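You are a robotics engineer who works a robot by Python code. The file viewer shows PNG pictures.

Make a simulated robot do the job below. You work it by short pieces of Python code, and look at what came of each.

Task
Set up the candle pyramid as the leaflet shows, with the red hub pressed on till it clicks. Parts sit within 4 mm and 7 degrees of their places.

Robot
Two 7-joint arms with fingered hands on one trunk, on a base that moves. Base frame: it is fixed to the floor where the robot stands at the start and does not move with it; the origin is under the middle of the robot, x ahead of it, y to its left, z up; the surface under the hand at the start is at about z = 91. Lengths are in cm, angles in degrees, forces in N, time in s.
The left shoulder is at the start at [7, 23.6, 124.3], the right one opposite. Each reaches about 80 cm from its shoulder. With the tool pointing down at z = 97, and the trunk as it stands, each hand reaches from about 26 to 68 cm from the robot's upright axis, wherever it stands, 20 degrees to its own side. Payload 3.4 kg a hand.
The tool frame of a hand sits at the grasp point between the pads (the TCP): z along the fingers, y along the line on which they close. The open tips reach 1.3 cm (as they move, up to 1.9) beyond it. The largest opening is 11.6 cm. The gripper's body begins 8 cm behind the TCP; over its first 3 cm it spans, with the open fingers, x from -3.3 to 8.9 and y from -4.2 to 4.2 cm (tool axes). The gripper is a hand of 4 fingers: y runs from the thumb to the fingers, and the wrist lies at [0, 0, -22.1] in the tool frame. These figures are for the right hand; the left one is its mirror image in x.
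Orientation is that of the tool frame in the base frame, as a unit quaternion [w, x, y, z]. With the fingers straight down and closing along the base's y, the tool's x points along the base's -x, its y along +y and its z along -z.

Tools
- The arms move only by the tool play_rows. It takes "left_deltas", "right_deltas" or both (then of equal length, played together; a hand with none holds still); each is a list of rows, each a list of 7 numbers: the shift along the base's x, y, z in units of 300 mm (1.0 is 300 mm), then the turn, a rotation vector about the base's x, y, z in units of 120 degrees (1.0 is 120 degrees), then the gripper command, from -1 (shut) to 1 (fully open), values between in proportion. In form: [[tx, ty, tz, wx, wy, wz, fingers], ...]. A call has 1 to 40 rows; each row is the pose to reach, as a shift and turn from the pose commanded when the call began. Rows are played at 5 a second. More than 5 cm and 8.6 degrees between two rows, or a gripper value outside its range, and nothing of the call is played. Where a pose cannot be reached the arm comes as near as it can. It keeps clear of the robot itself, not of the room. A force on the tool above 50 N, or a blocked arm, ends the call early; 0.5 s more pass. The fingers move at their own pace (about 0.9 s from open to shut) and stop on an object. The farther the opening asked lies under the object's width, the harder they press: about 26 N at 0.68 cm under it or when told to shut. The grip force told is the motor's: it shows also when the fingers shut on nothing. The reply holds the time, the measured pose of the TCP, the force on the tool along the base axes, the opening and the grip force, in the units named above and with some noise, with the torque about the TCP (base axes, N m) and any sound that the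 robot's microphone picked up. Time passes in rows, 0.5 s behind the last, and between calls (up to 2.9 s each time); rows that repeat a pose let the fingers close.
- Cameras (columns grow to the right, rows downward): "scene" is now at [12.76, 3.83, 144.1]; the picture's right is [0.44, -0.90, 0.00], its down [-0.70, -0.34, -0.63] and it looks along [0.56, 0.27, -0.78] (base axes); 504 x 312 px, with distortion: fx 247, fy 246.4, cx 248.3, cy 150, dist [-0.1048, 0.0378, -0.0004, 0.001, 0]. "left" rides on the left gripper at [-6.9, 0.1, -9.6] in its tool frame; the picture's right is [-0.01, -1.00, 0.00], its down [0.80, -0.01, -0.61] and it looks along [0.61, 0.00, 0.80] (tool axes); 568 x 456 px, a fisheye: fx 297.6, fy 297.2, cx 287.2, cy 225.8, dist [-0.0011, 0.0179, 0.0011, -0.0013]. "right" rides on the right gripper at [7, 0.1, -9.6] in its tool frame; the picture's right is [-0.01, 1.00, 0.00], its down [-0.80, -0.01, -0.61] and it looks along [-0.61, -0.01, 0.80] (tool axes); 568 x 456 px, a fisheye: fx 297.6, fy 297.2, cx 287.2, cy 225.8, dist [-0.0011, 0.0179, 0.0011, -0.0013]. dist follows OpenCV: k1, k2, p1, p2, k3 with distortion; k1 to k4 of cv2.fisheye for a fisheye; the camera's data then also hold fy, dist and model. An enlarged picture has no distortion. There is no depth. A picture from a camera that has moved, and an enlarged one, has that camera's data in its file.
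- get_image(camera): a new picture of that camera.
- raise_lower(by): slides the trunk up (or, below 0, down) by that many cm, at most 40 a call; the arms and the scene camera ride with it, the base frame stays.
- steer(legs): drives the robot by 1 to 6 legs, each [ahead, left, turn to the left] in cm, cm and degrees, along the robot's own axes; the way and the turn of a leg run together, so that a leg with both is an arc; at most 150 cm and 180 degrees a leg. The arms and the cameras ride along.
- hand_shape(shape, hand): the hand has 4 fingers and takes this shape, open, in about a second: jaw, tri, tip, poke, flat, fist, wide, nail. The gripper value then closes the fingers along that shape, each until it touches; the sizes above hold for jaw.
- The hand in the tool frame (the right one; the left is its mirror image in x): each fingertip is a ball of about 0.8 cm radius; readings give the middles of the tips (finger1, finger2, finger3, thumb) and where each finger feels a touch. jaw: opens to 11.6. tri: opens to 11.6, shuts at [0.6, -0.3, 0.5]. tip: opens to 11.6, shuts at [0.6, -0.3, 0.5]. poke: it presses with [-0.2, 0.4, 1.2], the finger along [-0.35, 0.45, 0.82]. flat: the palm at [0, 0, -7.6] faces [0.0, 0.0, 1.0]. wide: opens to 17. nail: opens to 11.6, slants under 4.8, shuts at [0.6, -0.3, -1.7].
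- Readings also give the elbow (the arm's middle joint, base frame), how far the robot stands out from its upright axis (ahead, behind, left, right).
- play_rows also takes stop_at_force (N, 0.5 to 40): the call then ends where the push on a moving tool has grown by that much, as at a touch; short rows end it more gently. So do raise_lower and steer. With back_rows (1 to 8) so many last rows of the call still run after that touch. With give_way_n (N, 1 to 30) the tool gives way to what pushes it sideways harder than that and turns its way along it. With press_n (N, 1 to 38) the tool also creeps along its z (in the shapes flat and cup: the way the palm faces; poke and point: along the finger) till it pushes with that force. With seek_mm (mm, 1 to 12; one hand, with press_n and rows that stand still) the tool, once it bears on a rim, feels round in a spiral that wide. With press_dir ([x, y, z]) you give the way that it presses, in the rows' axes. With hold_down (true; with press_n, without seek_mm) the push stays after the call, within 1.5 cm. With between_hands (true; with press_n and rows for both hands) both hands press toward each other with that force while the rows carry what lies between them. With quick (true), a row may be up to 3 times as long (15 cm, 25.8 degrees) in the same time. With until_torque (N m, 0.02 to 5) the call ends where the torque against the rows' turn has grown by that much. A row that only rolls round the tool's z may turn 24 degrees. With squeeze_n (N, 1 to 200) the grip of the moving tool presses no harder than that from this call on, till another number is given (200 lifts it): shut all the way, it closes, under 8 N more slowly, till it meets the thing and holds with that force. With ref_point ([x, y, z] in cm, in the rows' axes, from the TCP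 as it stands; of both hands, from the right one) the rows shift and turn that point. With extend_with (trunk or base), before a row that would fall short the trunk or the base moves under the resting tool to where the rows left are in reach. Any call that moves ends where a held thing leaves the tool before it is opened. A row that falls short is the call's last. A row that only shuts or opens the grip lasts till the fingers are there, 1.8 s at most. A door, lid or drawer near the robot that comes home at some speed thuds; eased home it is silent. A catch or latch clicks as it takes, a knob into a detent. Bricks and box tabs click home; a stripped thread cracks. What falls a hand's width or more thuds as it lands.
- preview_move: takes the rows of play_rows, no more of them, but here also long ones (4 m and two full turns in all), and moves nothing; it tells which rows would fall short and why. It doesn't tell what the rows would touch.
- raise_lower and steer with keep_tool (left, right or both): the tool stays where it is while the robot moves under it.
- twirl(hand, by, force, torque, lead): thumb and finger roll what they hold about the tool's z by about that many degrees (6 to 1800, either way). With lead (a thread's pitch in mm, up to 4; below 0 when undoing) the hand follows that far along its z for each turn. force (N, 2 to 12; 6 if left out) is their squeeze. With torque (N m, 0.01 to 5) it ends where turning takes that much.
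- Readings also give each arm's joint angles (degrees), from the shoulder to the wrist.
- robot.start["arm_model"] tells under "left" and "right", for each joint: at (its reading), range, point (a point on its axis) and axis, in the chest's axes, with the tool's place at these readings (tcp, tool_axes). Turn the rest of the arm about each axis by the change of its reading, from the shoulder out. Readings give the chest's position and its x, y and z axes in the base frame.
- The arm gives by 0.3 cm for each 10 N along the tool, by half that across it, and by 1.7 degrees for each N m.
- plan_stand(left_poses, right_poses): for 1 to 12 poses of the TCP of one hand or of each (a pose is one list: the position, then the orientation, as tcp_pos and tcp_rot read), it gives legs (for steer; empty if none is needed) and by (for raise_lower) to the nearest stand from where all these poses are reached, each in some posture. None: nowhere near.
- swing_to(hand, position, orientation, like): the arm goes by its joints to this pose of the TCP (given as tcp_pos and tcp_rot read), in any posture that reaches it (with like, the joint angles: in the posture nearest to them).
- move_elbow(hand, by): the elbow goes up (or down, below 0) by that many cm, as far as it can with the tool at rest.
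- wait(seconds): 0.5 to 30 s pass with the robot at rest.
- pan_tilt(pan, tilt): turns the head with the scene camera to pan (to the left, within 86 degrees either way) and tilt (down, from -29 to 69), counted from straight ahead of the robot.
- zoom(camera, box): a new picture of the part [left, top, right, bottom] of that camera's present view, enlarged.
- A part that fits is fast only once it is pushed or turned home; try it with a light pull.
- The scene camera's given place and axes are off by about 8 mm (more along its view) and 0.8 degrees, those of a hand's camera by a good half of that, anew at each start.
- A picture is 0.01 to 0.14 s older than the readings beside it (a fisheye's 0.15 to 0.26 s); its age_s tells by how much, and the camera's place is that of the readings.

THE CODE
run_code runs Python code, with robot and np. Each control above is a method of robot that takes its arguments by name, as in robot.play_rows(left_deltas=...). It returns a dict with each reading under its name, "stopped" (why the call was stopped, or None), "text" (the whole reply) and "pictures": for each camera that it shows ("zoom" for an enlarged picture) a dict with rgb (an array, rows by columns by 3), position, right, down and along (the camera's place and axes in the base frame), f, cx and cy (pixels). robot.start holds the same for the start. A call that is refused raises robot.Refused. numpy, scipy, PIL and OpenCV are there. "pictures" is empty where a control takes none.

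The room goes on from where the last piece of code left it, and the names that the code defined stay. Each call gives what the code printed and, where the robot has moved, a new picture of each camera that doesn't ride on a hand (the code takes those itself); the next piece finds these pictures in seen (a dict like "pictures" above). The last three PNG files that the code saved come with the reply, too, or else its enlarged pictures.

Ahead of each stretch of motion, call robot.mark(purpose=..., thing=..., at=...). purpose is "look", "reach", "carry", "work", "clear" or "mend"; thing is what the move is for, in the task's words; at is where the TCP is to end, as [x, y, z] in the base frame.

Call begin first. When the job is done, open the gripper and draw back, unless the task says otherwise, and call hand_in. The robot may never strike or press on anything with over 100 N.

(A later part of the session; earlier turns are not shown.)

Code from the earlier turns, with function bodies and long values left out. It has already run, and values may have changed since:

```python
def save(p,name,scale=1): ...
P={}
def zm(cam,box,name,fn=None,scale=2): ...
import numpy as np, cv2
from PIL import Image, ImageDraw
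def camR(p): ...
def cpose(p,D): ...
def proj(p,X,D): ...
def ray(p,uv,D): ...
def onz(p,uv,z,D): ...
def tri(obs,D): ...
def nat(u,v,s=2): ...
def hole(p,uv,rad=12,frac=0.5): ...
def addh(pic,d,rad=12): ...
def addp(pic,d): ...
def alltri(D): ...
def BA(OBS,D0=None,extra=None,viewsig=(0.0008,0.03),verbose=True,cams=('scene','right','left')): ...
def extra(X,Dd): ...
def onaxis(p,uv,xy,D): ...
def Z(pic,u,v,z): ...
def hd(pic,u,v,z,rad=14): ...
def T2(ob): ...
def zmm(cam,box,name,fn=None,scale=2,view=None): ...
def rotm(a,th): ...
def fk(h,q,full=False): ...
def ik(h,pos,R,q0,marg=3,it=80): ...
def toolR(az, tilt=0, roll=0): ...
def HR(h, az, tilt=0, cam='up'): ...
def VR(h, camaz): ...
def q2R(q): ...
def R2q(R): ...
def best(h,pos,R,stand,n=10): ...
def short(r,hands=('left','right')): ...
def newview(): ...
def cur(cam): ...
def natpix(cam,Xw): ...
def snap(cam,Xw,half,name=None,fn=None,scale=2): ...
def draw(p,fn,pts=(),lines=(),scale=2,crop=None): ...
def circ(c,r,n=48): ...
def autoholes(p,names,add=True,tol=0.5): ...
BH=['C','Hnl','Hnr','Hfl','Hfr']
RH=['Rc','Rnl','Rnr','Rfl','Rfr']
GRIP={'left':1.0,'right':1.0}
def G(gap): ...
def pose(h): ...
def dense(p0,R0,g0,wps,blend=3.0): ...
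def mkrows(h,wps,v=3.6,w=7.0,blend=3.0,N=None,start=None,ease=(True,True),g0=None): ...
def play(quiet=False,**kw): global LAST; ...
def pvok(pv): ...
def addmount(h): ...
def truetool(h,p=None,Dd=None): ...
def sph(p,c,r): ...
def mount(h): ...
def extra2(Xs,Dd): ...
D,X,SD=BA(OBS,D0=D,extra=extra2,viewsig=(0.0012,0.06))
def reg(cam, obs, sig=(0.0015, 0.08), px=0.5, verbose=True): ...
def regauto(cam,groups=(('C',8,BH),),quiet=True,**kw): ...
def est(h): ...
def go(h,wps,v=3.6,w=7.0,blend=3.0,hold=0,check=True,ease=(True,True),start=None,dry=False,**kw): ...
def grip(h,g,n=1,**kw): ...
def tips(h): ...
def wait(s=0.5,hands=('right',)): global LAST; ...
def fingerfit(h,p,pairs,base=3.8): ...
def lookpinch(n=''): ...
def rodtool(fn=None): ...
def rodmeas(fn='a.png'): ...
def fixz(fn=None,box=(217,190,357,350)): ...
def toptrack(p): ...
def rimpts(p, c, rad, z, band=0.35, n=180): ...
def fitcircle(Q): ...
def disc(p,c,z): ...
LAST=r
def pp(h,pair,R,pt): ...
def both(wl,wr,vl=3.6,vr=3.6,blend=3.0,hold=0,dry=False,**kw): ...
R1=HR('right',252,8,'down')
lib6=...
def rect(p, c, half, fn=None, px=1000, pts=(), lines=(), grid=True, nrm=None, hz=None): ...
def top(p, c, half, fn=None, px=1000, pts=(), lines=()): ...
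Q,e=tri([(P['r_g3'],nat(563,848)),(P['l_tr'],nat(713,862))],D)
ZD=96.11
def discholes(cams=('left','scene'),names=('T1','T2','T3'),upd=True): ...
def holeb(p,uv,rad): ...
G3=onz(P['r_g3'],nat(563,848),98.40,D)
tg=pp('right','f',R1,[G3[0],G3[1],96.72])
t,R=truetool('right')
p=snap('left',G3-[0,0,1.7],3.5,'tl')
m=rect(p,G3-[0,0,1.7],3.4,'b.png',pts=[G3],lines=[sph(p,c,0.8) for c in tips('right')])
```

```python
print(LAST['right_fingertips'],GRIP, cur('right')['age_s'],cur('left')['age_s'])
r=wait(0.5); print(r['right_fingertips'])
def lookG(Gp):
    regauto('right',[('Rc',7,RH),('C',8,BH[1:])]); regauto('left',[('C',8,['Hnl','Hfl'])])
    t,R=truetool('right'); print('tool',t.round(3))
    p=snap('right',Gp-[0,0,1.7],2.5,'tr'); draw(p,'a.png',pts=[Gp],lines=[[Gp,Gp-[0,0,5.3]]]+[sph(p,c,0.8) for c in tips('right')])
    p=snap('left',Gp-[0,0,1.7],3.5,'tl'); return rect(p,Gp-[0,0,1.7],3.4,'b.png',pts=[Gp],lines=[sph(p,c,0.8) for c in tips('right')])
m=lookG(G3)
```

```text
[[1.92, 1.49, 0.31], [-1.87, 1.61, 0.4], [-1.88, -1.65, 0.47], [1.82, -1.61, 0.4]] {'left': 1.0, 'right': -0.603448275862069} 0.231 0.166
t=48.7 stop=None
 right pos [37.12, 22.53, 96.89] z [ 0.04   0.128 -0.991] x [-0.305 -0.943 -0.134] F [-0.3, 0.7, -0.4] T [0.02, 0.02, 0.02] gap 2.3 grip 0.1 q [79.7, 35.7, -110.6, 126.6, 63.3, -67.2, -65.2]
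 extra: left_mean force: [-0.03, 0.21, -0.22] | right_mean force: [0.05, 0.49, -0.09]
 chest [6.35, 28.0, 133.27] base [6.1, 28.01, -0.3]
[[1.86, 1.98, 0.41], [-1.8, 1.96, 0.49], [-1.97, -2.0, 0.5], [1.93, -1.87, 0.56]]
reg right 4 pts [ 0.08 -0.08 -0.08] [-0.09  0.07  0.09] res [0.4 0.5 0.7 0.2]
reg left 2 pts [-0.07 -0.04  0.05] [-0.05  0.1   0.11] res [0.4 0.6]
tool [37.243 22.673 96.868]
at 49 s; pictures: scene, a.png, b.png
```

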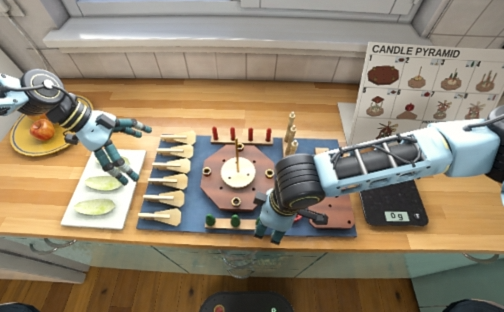

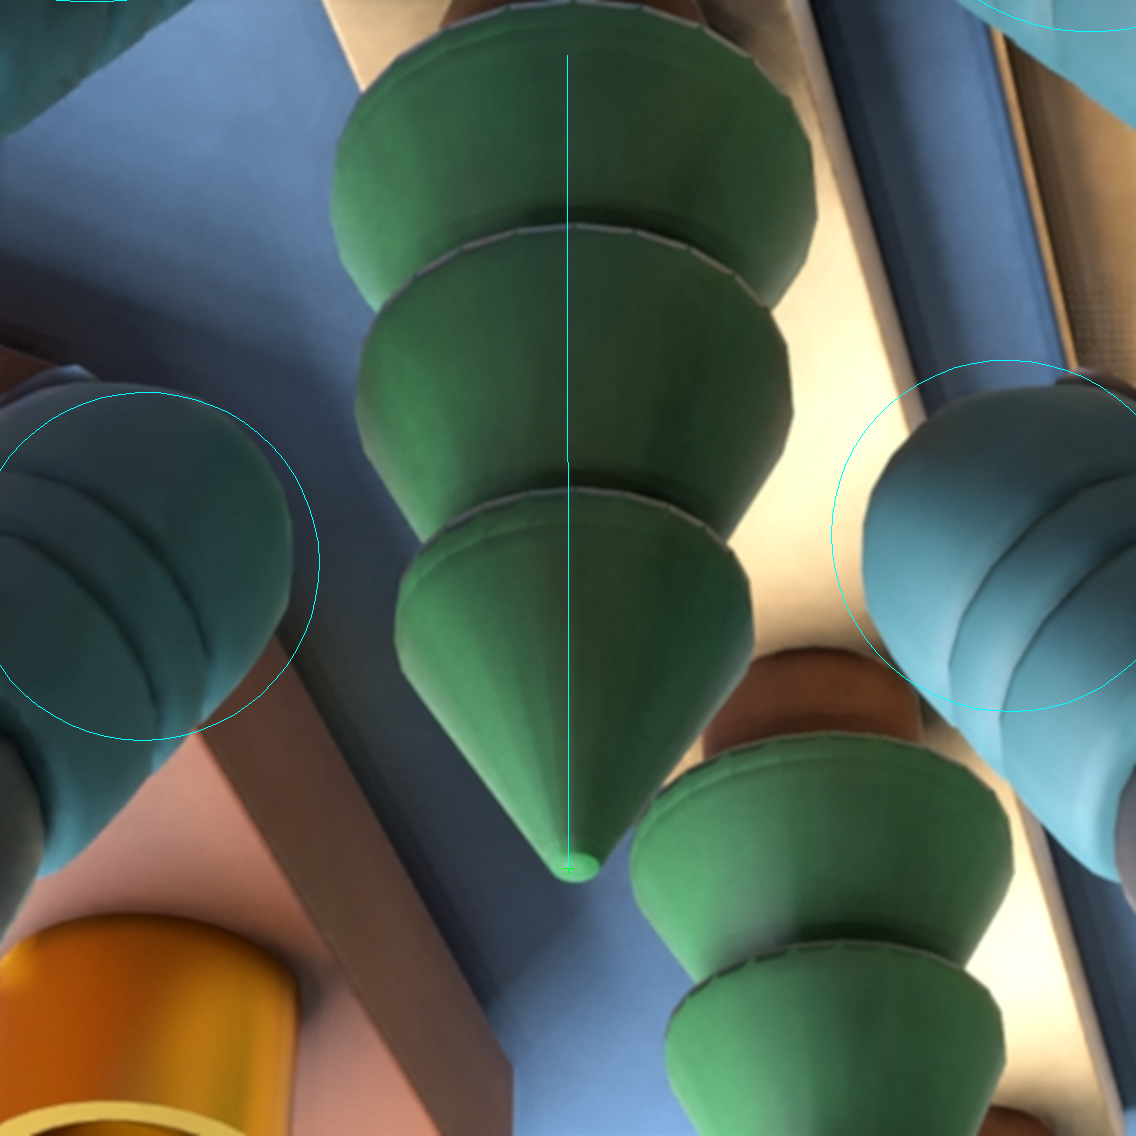

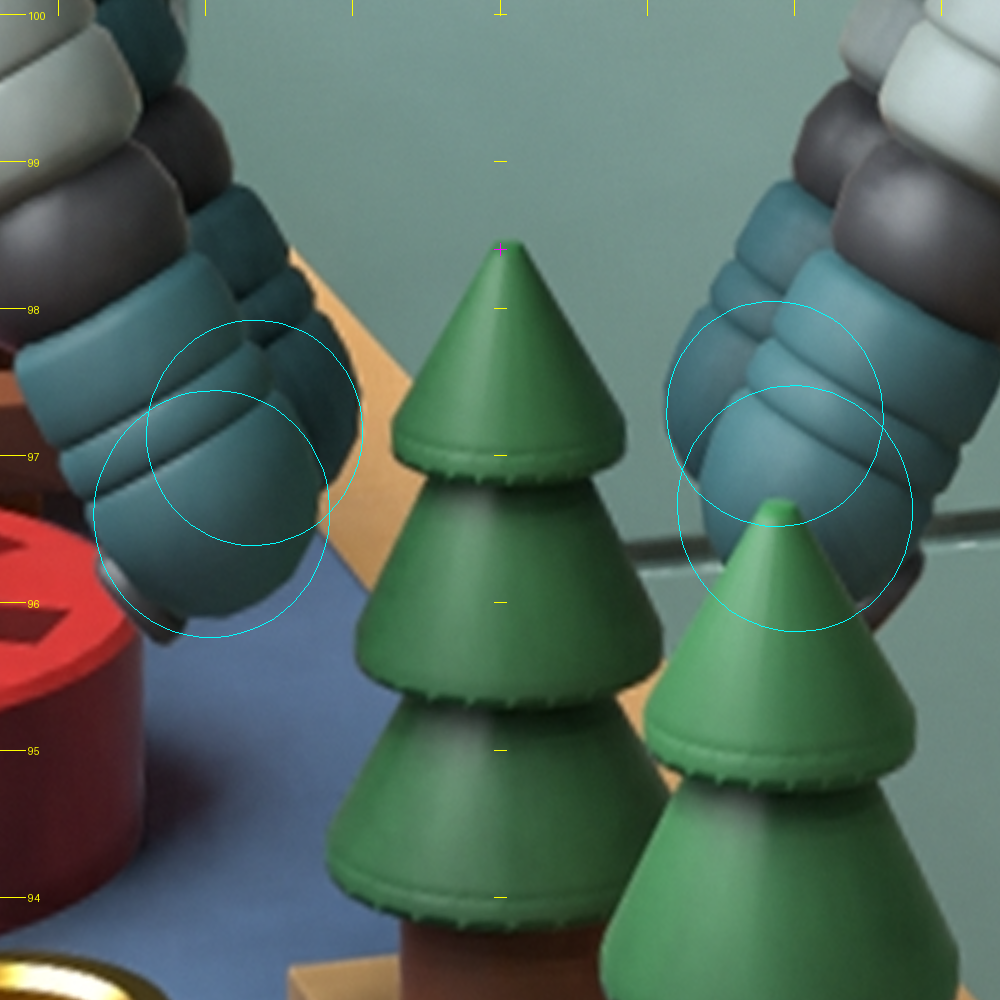

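```python
_mk0=mkrows
def mkrows(h,wps,*a,**k):
    rows=_mk0(h,wps,*a,**k)
    # the opening changes in clear steps only
    g=[r[6] for r in rows]; out=[]; last=k.get('g0') if k.get('g0') is not None else GRIP[h]
    for i,x in enumerate(g):
        j=i
        while j+1<len(g) and abs(g[j+1]-g[j])>1e-9 and (g[j+1]-g[j])*(x-last)>0: j+=1
        if abs(x-last)>1e-9: last=g[j] if abs(g[j]-last)>1e-9 else last
        for kk in range(i,j+1):
            if abs(last-g[j])<1e-9: g[kk]=g[j]
        out.append(last)
    for r,x in zip(rows,out): r[6]=x
    return rows
robot.mark(purpose='reach',thing='tree 1',at=tg.round(1).tolist())
r=grip('right',-1,1,squeeze_n=3); print(r['right_fingertips'])
m=lookG(G3); pa=fixz(box=(217,230,357,390))
```

```text
t=50.3 stop=None
 right pos [37.12, 22.53, 96.89] z [ 0.04   0.128 -0.991] x [-0.305 -0.943 -0.134] F [0.1, -0.6, 0.0] T [-0.03, -0.03, 0.03] gap 0.3 grip 3.2 q [79.7, 35.7, -110.6, 126.6, 63.3, -67.2, -65.2]
 extra: left_mean force: [-0.36, -0.11, 0.19] | right_mean force: [0.18, -0.08, -0.09] | right_touch: [-, [-1.86, 0.89, 0.33], [-1.78, -0.76, 0.44], -] | right joints allow a turn about the tool's z of: [310.0, -120.0]
 chest [6.35, 28.0, 133.27] base [6.1, 28.01, -0.3]
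[[1.95, 0.8, 0.48], [-1.93, 1.49, 0.46], [-1.91, -1.39, 0.45], [1.89, -0.53, 0.39]]
reg right 4 pts [ 0.08 -0.08 -0.08] [-0.09  0.07  0.08] res [0.4 0.5 0.7 0.2]
reg left 2 pts [-0.07 -0.04  0.05] [-0.05  0.1   0.11] res [0.4 0.6]
tool [37.243 22.673 96.864]
at 50 s; pictures: scene, a.png, b.png
```

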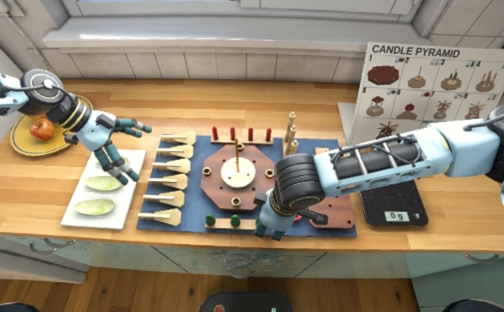

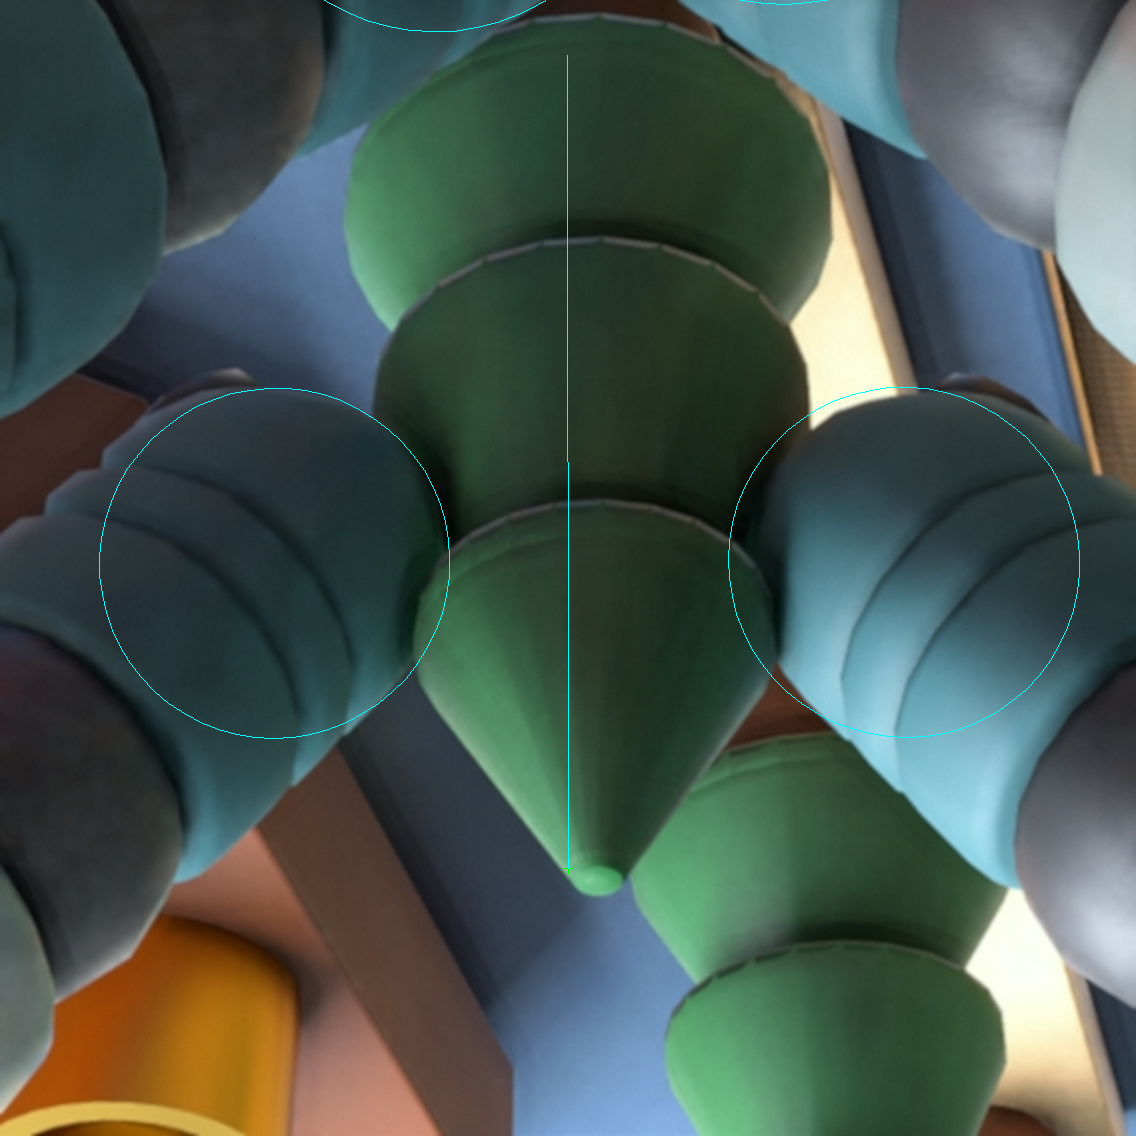

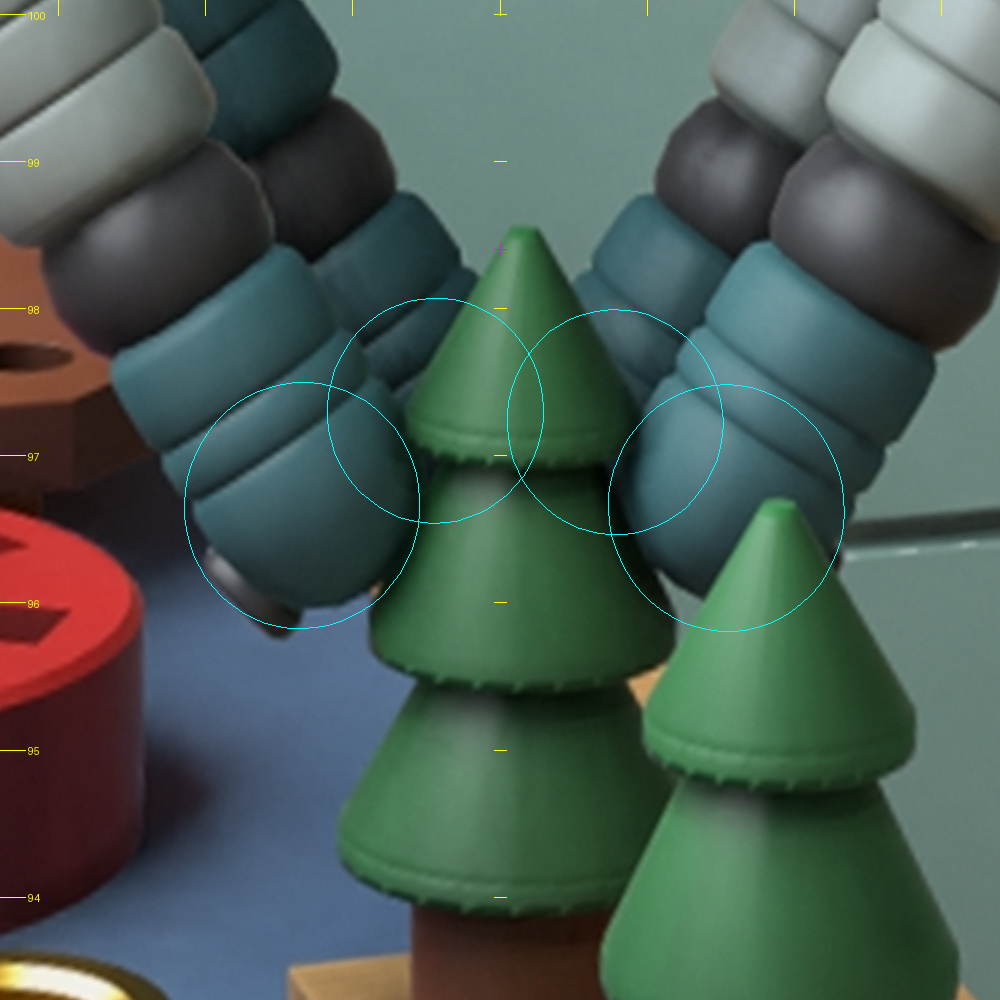

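```python
def shift(pa,pb,box):
    a=cv2.cvtColor(np.asarray(pa['rgb']).astype(np.uint8),cv2.COLOR_RGB2GRAY); b=cv2.cvtColor(np.asarray(pb['rgb']).astype(np.uint8),cv2.COLOR_RGB2GRAY)
    x0,y0,x1,y1=box; r=cv2.matchTemplate(b,a[y0:y1,x0:x1],cv2.TM_CCOEFF_NORMED); w=25
    rr=r[max(0,y0-w):y0+w+1,max(0,x0-w):x0+w+1]; j,i=np.unravel_index(np.argmax(rr),rr.shape); j+=max(0,y0-w); i+=max(0,x0-w)
    sub=lambda a,b,c:(a-c)/(2*(a-2*b+c))
    return round(i+sub(*r[j,i-1:i+2])-x0,2),round(j+sub(*r[j-1:j+2,i])-y0,2),round(float(r[j,i]),3)
r=wait(0.8); pb=fixz('a.png',box=(217,230,357,390)); save(pa,'b.png',2); print(pa['f'])
```

```text
t=51.1 stop=None
 right pos [37.12, 22.53, 96.89] z [ 0.04   0.128 -0.991] x [-0.305 -0.943 -0.134] F [0.0, -0.3, -0.2] T [-0.02, 0.01, 0.0] gap 0.2 grip 2.4 q [79.7, 35.7, -110.6, 126.6, 63.3, -67.2, -65.2]
 extra: left_mean force: [0.22, 0.09, -0.09] | right_mean force: [0.0, 0.22, -0.22] | right_touch: [-, [-1.88, 0.93, 0.43], [-1.83, -0.67, 0.34], -]
 chest [6.35, 28.0, 133.27] base [6.1, 28.01, -0.3]
924.6
at 51 s; pictures: scene, a.png, b.png
```

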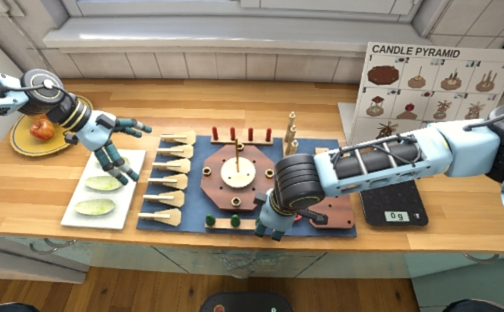

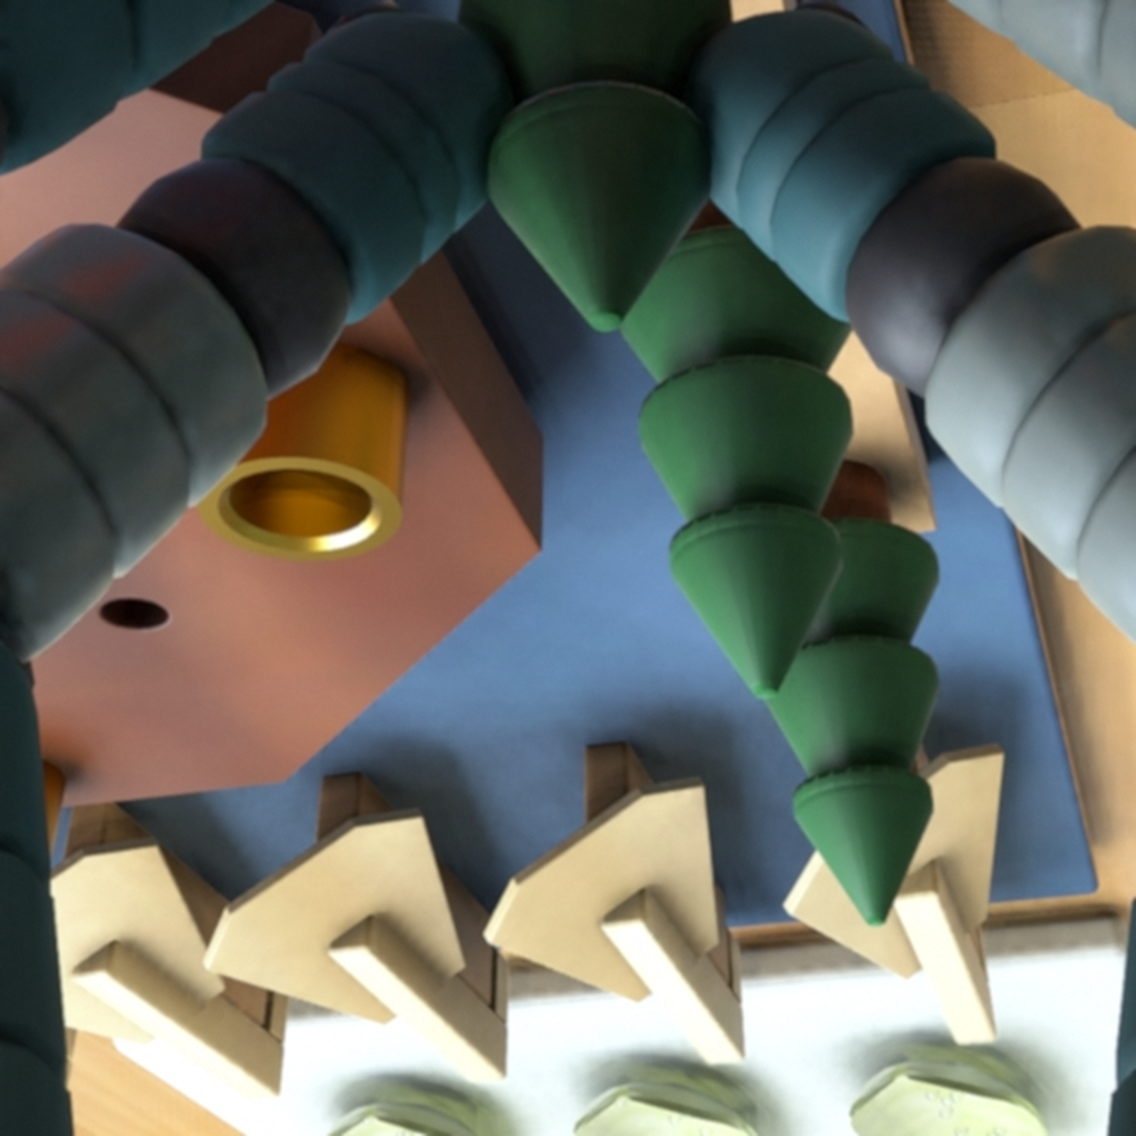

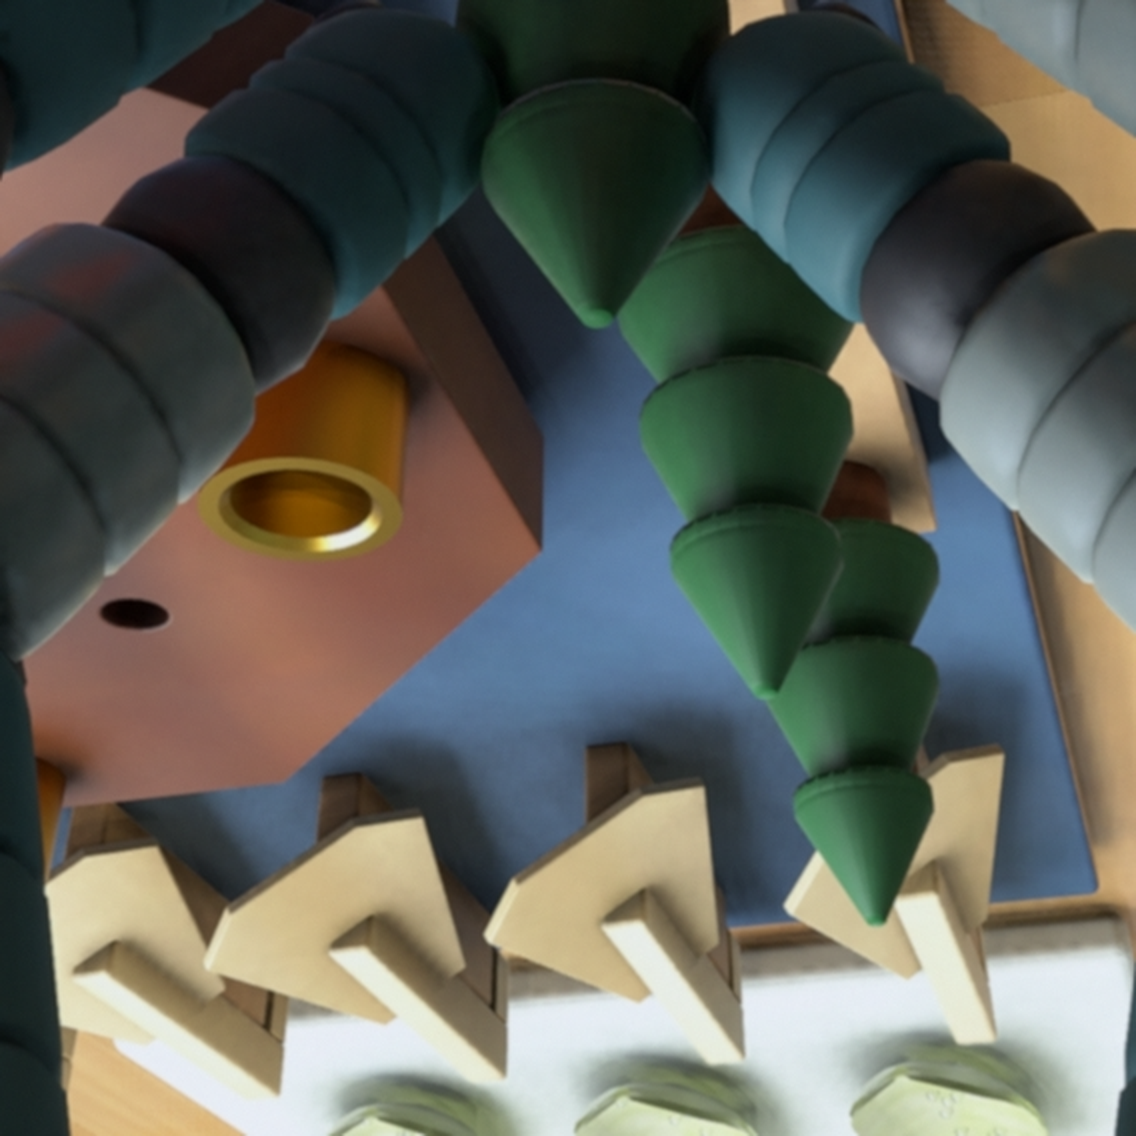

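```python
regauto('right',[('Rc',7,RH),('C',8,BH[1:])])
t,R=est('right')
off=R@np.array([0,0.09,0])   # the tree sits a little toward the fingers
tgt=t+(X['T1']-(G3+off))*[1,1,0]+[0,0,4.35]
robot.mark(purpose='carry',thing='tree 1',at=(tgt-[0,0,1.4]).round(1).tolist())
r=go('right',[(t+[0,0,5.6],None,None),([tgt[0],tgt[1],t[2]+5.6],None,None),(tgt,None,None)],v=3.0,blend=[3.2,1.0],hold=1,start=(t,R))
def lookT(hn,zc=99):
    regauto('left',[('C',8,['Hnl','Hfl'])]); regauto('scene',[('C',8,BH[1:])])
    c=np.array([X[hn][0],X[hn][1],zc]); ax=[[X[hn],X[hn]+[0,0,7]]]
    p=snap('left',c,4,'tl'); ml=rect(p,c,2.5,'a.png',hz=4,pts=[X[hn]],lines=ax)
    p=snap('scene',c,4,'ts'); ms=rect(p,c,3,'b.png',hz=5,pts=[X[hn]],lines=ax)
    return ml,ms
ml,ms=lookT('T1'); pb=fixz('c.png',box=(207,170,367,330))
```

```text
reg right 3 pts [ 0.03 -0.04 -0.01] [-0.09  0.09  0.06] res [0.3 0.4 0.2]
t=53.3 stop=None
 right pos [49.57, 25.27, 101.24] z [ 0.04   0.128 -0.991] x [-0.305 -0.943 -0.134] F [-0.5, -0.5, 0.2] T [-0.03, -0.03, -0.02] gap 0.19 grip 3.1 q [83.5, 27.2, -100.9, 101.6, 80.7, -69.7, -85.9]
 extra: right_touch: [-, [-1.92, 0.85, 0.34], [-1.94, -0.67, 0.38], -] | right joints allow a turn about the tool's z of: [260.0, -80.0]
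 chest [6.29, 28.01, 133.55] base [6.1, 28.01, -0.3]
reg left 2 pts [-0.06 -0.04  0.05] [-0.04  0.08  0.11] res [0.5 0.6]
reg scene 3 pts [ 0.03 -0.01  0.01] [-0.01 -0.02  0.01] res [0.1 0.1 0.1]
at 53 s; pictures: scene, a.png, b.png, c.png
```

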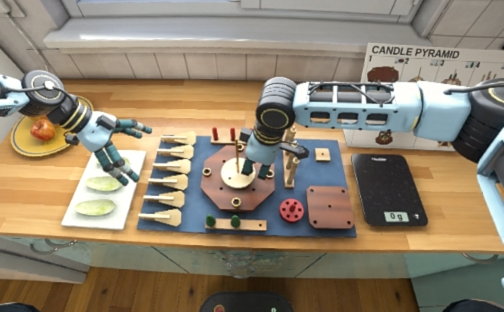

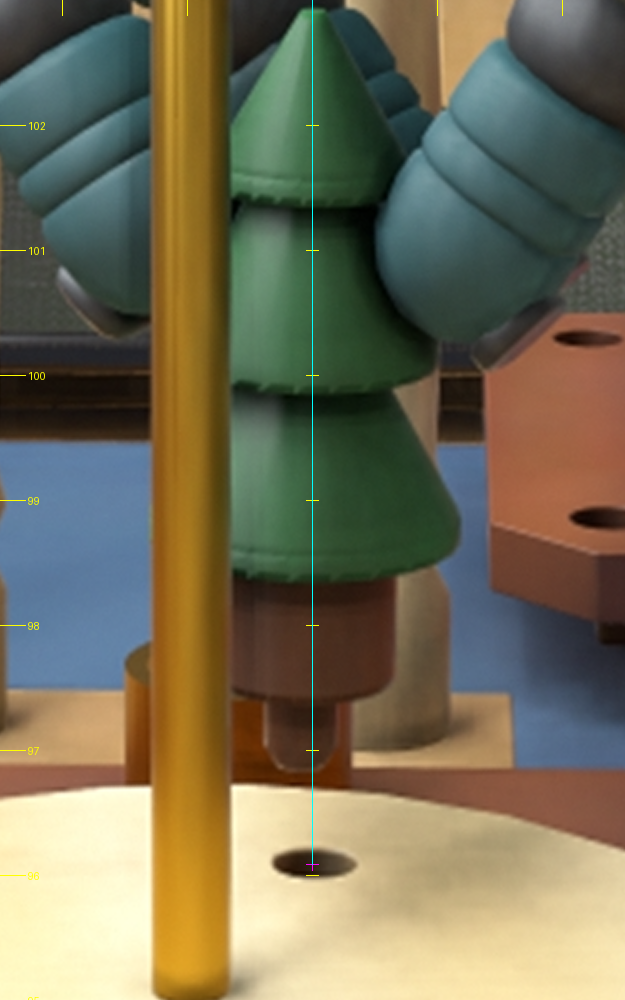

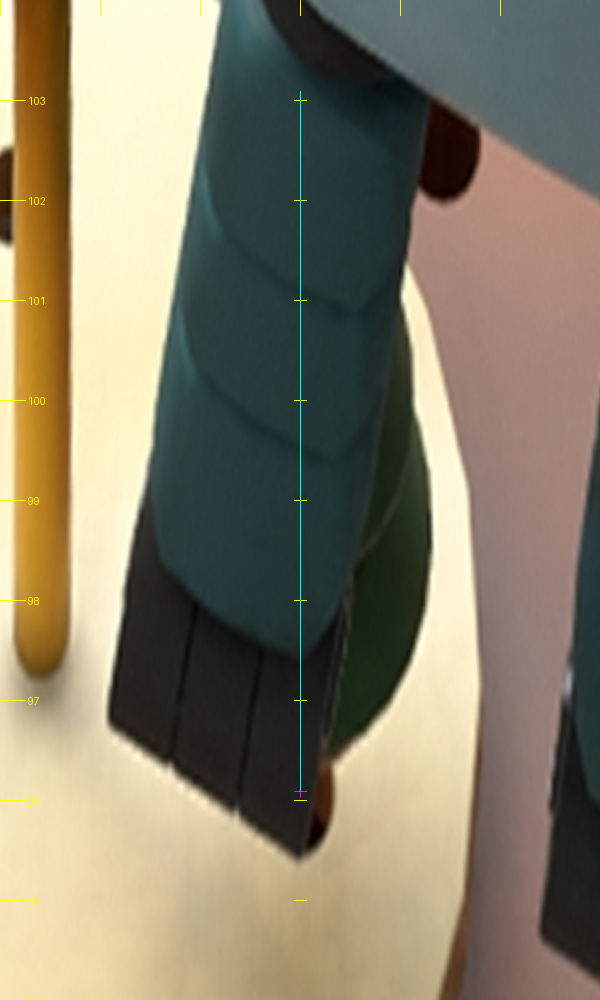

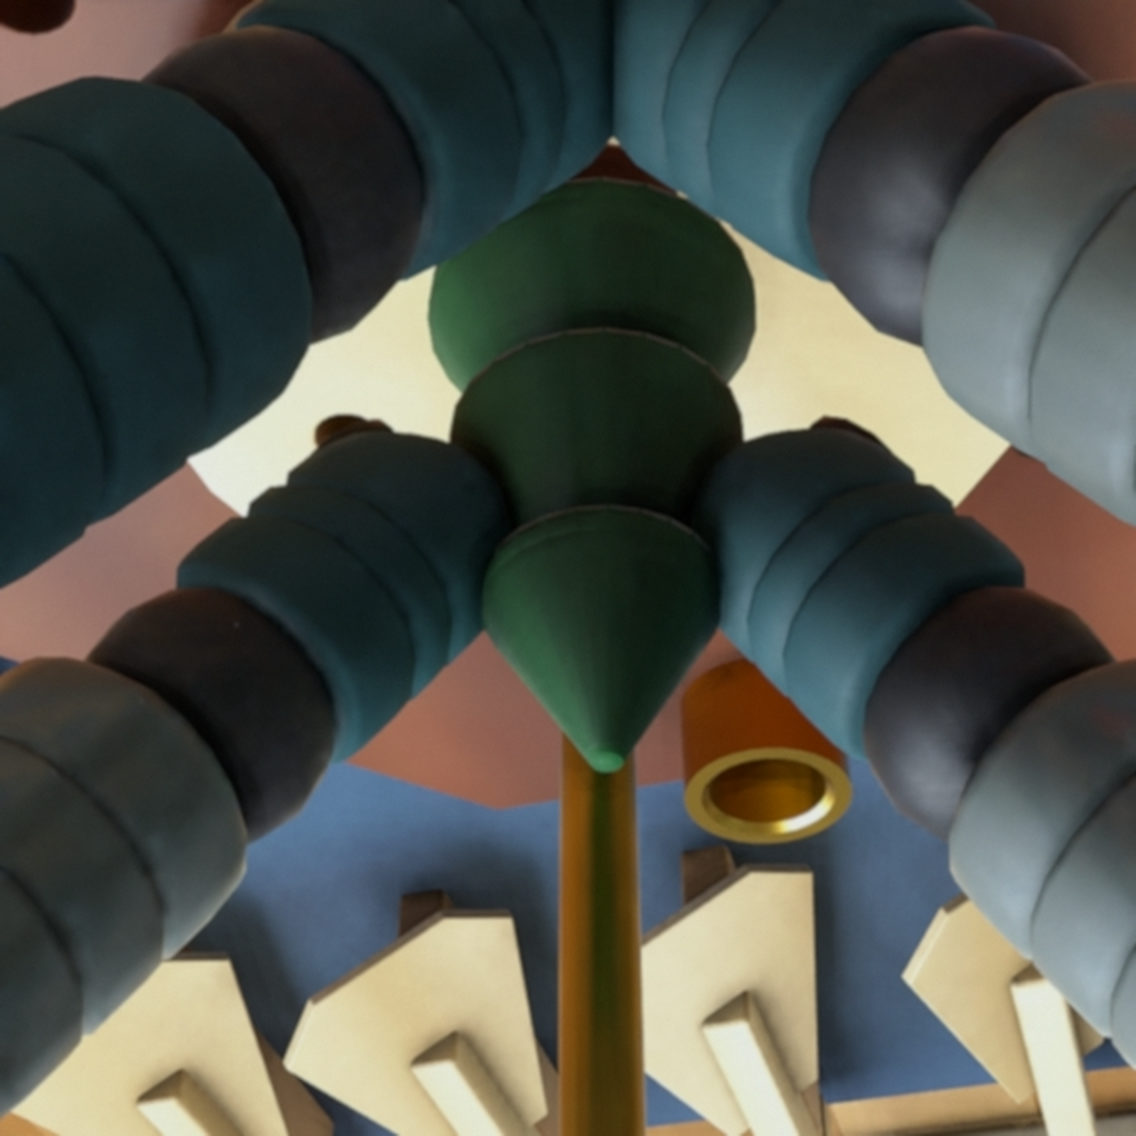

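```python
regauto('right',[('C',9,BH[1:])],quiet=False)
def wray(m,u,v):
    w=m['w'](u,v); d=w-m['t']; return m['t'],d/np.linalg.norm(d)
def trir(rs):
    A=np.zeros((3,3));b=np.zeros(3)
    for t,d in rs: M=np.eye(3)-np.outer(d,d); A+=M;b+=M@t
    Q=np.linalg.solve(A,b); return Q,[round(float(np.linalg.norm(np.cross(d,Q-t))),3) for t,d in rs]
ap,e=trir([wray(ml,312,10),ray(pb,nat(607,762),D)]); print('apex',ap.round(3),e)
ml2=top(pb,[50.16,27.27,ap[2]-4.17],2,'a.png',lines=[circ([50.16,27.27,ap[2]-4.17],1.24)])
print(truetool('right')[0].round(3),tgt.round(3))
```

```text
r30_C Hnl err [0.4 1.4] dia 1.88 REJ
   r30_C Hnr err [-0.25  0.04] dia 0.85 
   r30_C Hfl err [-0.26  0.66] dia 1.82 REJ
   r30_C Hfr err [-0.3   0.02] dia 0.84 
reg right 2 pts [-0.02 -0.05 -0.04] [-0.24  0.05 -0.03] res [0.2 0.3]
apex [ 50.166  27.203 102.91 ] [0.004, 0.004]
[ 49.702  25.357 101.28 ] [ 49.612  25.444 101.248]
at 53 s; pictures: a.png
```

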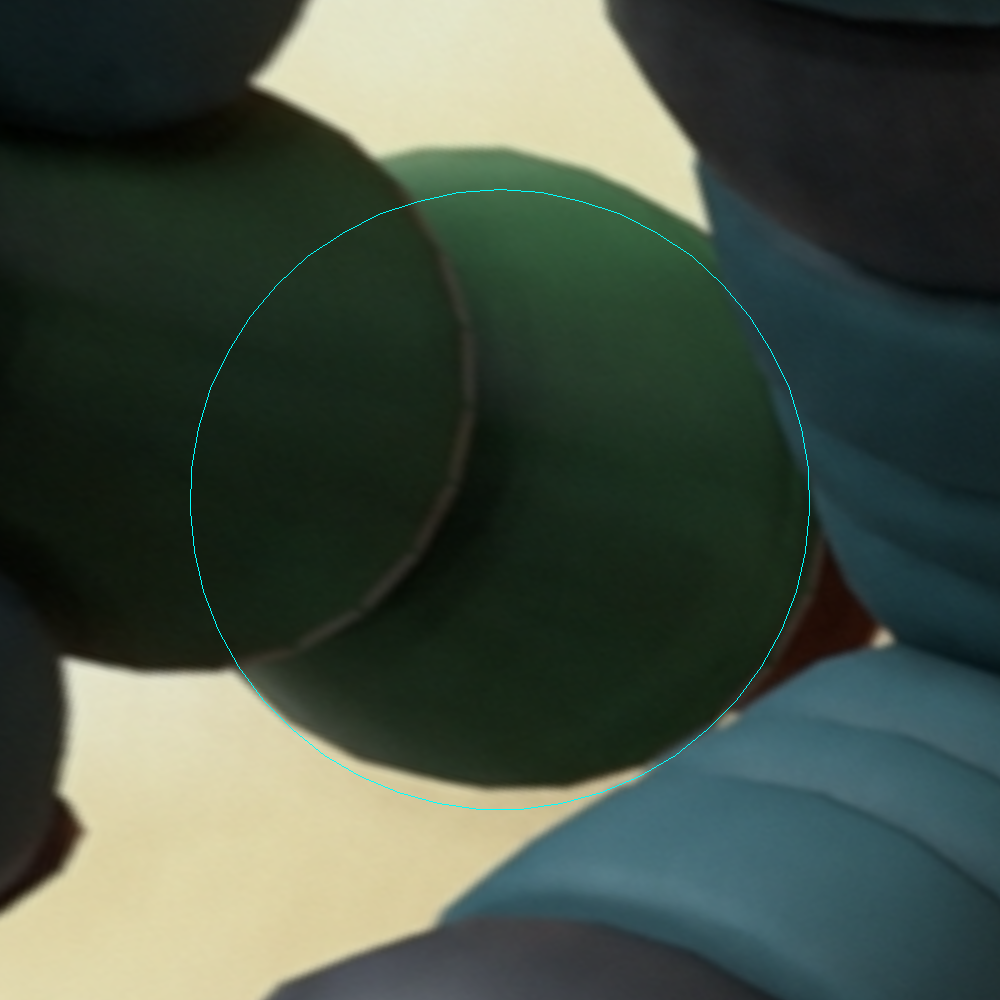

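```python
def dz_rows(h,dxy,zs,g=None,rot=(0,0,0)):
    g=GRIP[h] if g is None else g
    return [[dxy[0]/30,dxy[1]/30,z/30,*rot,g] for z in zs]
r=play(right_deltas=dz_rows('right',(-0.10,0.07),(-0.2,-0.5,-0.85,-1.2,-1.5)))
ml,ms=lookT('T1',98)
```

```text
t=54.9 stop=None
 right pos [49.37, 25.48, 99.84] z [ 0.04   0.128 -0.991] x [-0.305 -0.943 -0.134] F [0.0, -0.3, 0.6] T [0.02, -0.01, 0.04] gap 0.19 grip 2.8 q [83.0, 26.4, -102.9, 100.7, 79.9, -67.7, -85.6]
 extra: right_touch: [-, [-1.95, 0.93, 0.41], [-1.76, -0.73, 0.42], -] | right joints allow a turn about the tool's z of: [260.0, -80.0]
 chest [6.31, 28.02, 133.5] base [6.1, 28.01, -0.3]
reg left 2 pts [-0.07 -0.04  0.05] [-0.05  0.1   0.11] res [0.4 0.6]
reg scene 3 pts [ 0.03 -0.01  0.01] [-0.01 -0.02  0.01] res [0.1 0.1 0.1]
at 55 s; pictures: scene, a.png, b.png
```

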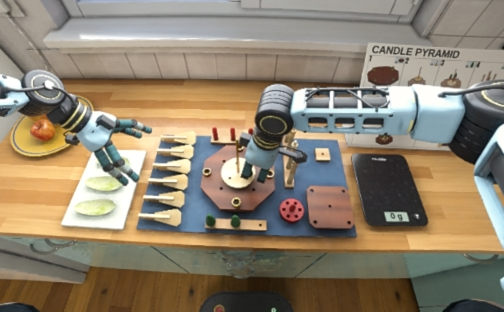

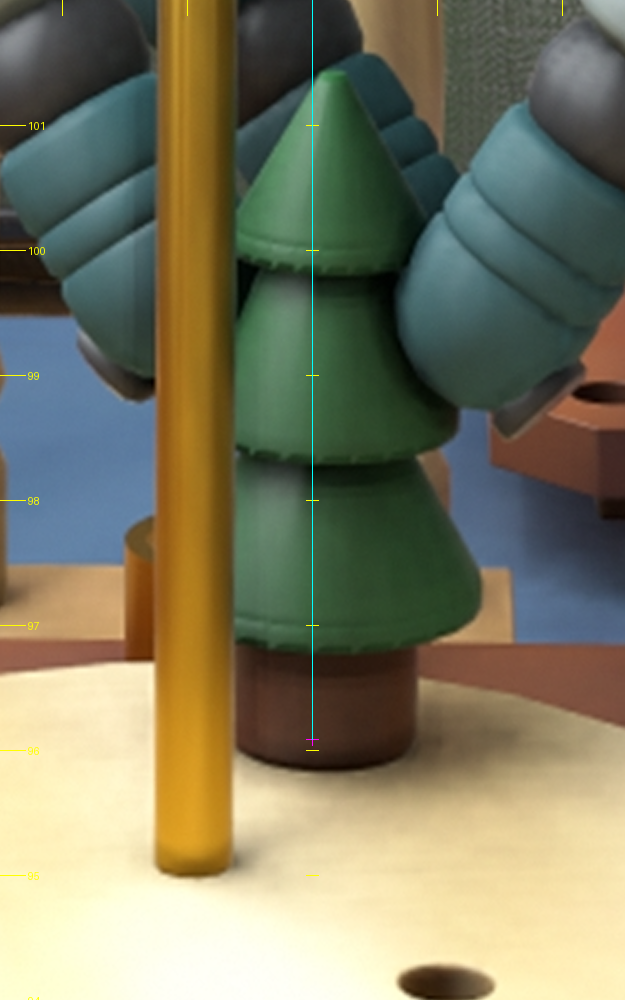

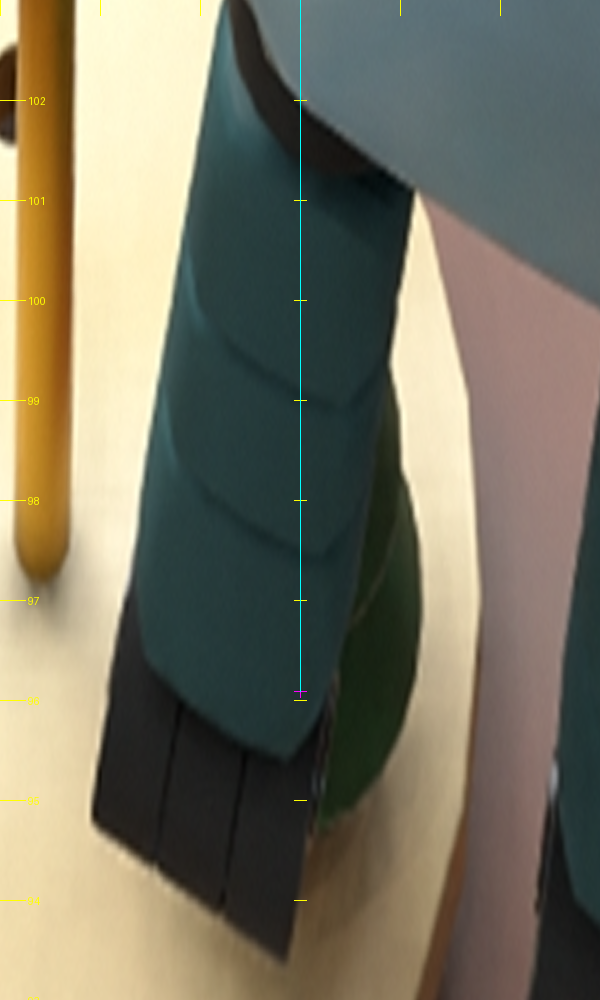

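```python
CMD={}; LOG=[]
def play(quiet=False,**kw):
    global LAST
    prev=LAST
    for h in ('left','right'):
        if h not in CMD: CMD[h]=np.array(prev[h+'_tcp_pos'],float)
    r=robot.play_rows(**kw); LAST=r; newview()
    hs=[h for h in ('left','right') if kw.get(h+'_deltas')]
    for h in hs:
        GRIP[h]=kw[h+'_deltas'][-1][6]
        if r['stopped'] or 'press_n' in kw or 'give_way_n' in kw: CMD[h]=np.array(r[h+'_tcp_pos'],float)
        else: CMD[h]=CMD[h]+30*np.array(kw[h+'_deltas'][-1][:3])
        e=np.array(r[h+'_tcp_pos'])-CMD[h]; LOG.append((h,r['time'],30*np.array(kw[h+'_deltas'][-1][:3]),e))
        if not quiet: print(' ',h,'read-cmd',e.round(2))
    if not quiet: short(r,hs)
    return r
regauto('right',[('C',9,BH[1:])])
robot.mark(purpose='clear',thing='tree 1',at=[49.4,25.5,104])
r=grip('right',G(2.9),1)
R2=HR('right',131,8,'down'); G1=X['G1'].copy(); G1[2]=98.42
t,R=est('right'); tg=pp('right','f',R2,[G1[0],G1[1],96.70])
robot.mark(purpose='reach',thing='tree 2',at=tg.round(1).tolist())
r=go('right',[(t+[0,0,4.8],None,None),([43.5,26,105.5],HR('right',235,8,'down'),None),(tg+[0,0,5],R2,None),(tg,None,None)],v=3.4,w=8,blend=[2,3,2.2],hold=1,start=(t,R))
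def lookG(Gp,groups=(('C',9,BH[1:]),)):
    regauto('left',[('C',8,['Hnl','Hfl'])]); regauto('right',groups)
    t,R=truetool('right'); print('tool',t.round(3))
    p=snap('right',Gp-[0,0,1.7],2.5,'tr'); draw(p,'a.png',pts=[Gp],lines=[[Gp,Gp-[0,0,5.3]]]+[sph(p,c,0.8) for c in tips('right')])
    p=snap('left',Gp-[0,0,1.7],3.5,'tl'); return rect(p,Gp-[0,0,1.7],3.4,'b.png',pts=[Gp],lines=[sph(p,c,0.8) for c in tips('right')])
m=lookG(G1); print(tg)
```

```text
reg right 1 pts [-0.01 -0.04 -0.01] [-0.17  0.01  0.03] res [0.1]
  right read-cmd [ 0.01 -0.09 -0.1 ]
t=55.8 stop=None
 right pos [49.38, 25.39, 99.74] z [ 0.04   0.128 -0.991] x [-0.305 -0.943 -0.134] F [-0.1, 0.0, 0.4] T [0.02, 0.0, 0.02] gap 3.01 grip 0.0 q [83.0, 26.4, -102.9, 100.6, 79.9, -67.6, -85.6]
 extra: left_mean force: [0.35, 0.12, -0.18] | right_mean force: [0.02, -0.29, 0.1] | right joints allow a turn about the tool's z of: [260.0, -80.0]
 chest [6.31, 28.02, 133.5] base [6.1, 28.01, -0.3]
  right read-cmd [ 0.04 -0.05 -0.12]
t=61.3 stop=None
 right pos [37.12, 37.9, 96.84] z [ 0.093 -0.105 -0.99 ] x [-0.654  0.743 -0.14 ] F [-0.1, 0.4, 0.8] T [0.03, -0.02, 0.01] gap 3.04 grip 0.2 q [71.4, -6.3, -102.2, 92.0, 66.9, -87.9, 61.0]
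 extra: right joints allow a turn about the tool's z of: [130.0, -230.0]
 chest [6.24, 28.15, 133.5] base [6.1, 28.01, -0.3]
reg left 2 pts [-0.07  0.05  0.03] [0.09 0.11 0.09] res [0.4 0.3]
reg right 1 pts [ 0.04  0.06 -0.02] [ 0.18 -0.08  0.03] res [0.2]
tool [37.306 37.908 96.701]
[37.09366605 37.85895533 96.85565889]
at 61 s; pictures: scene, a.png, b.png
```

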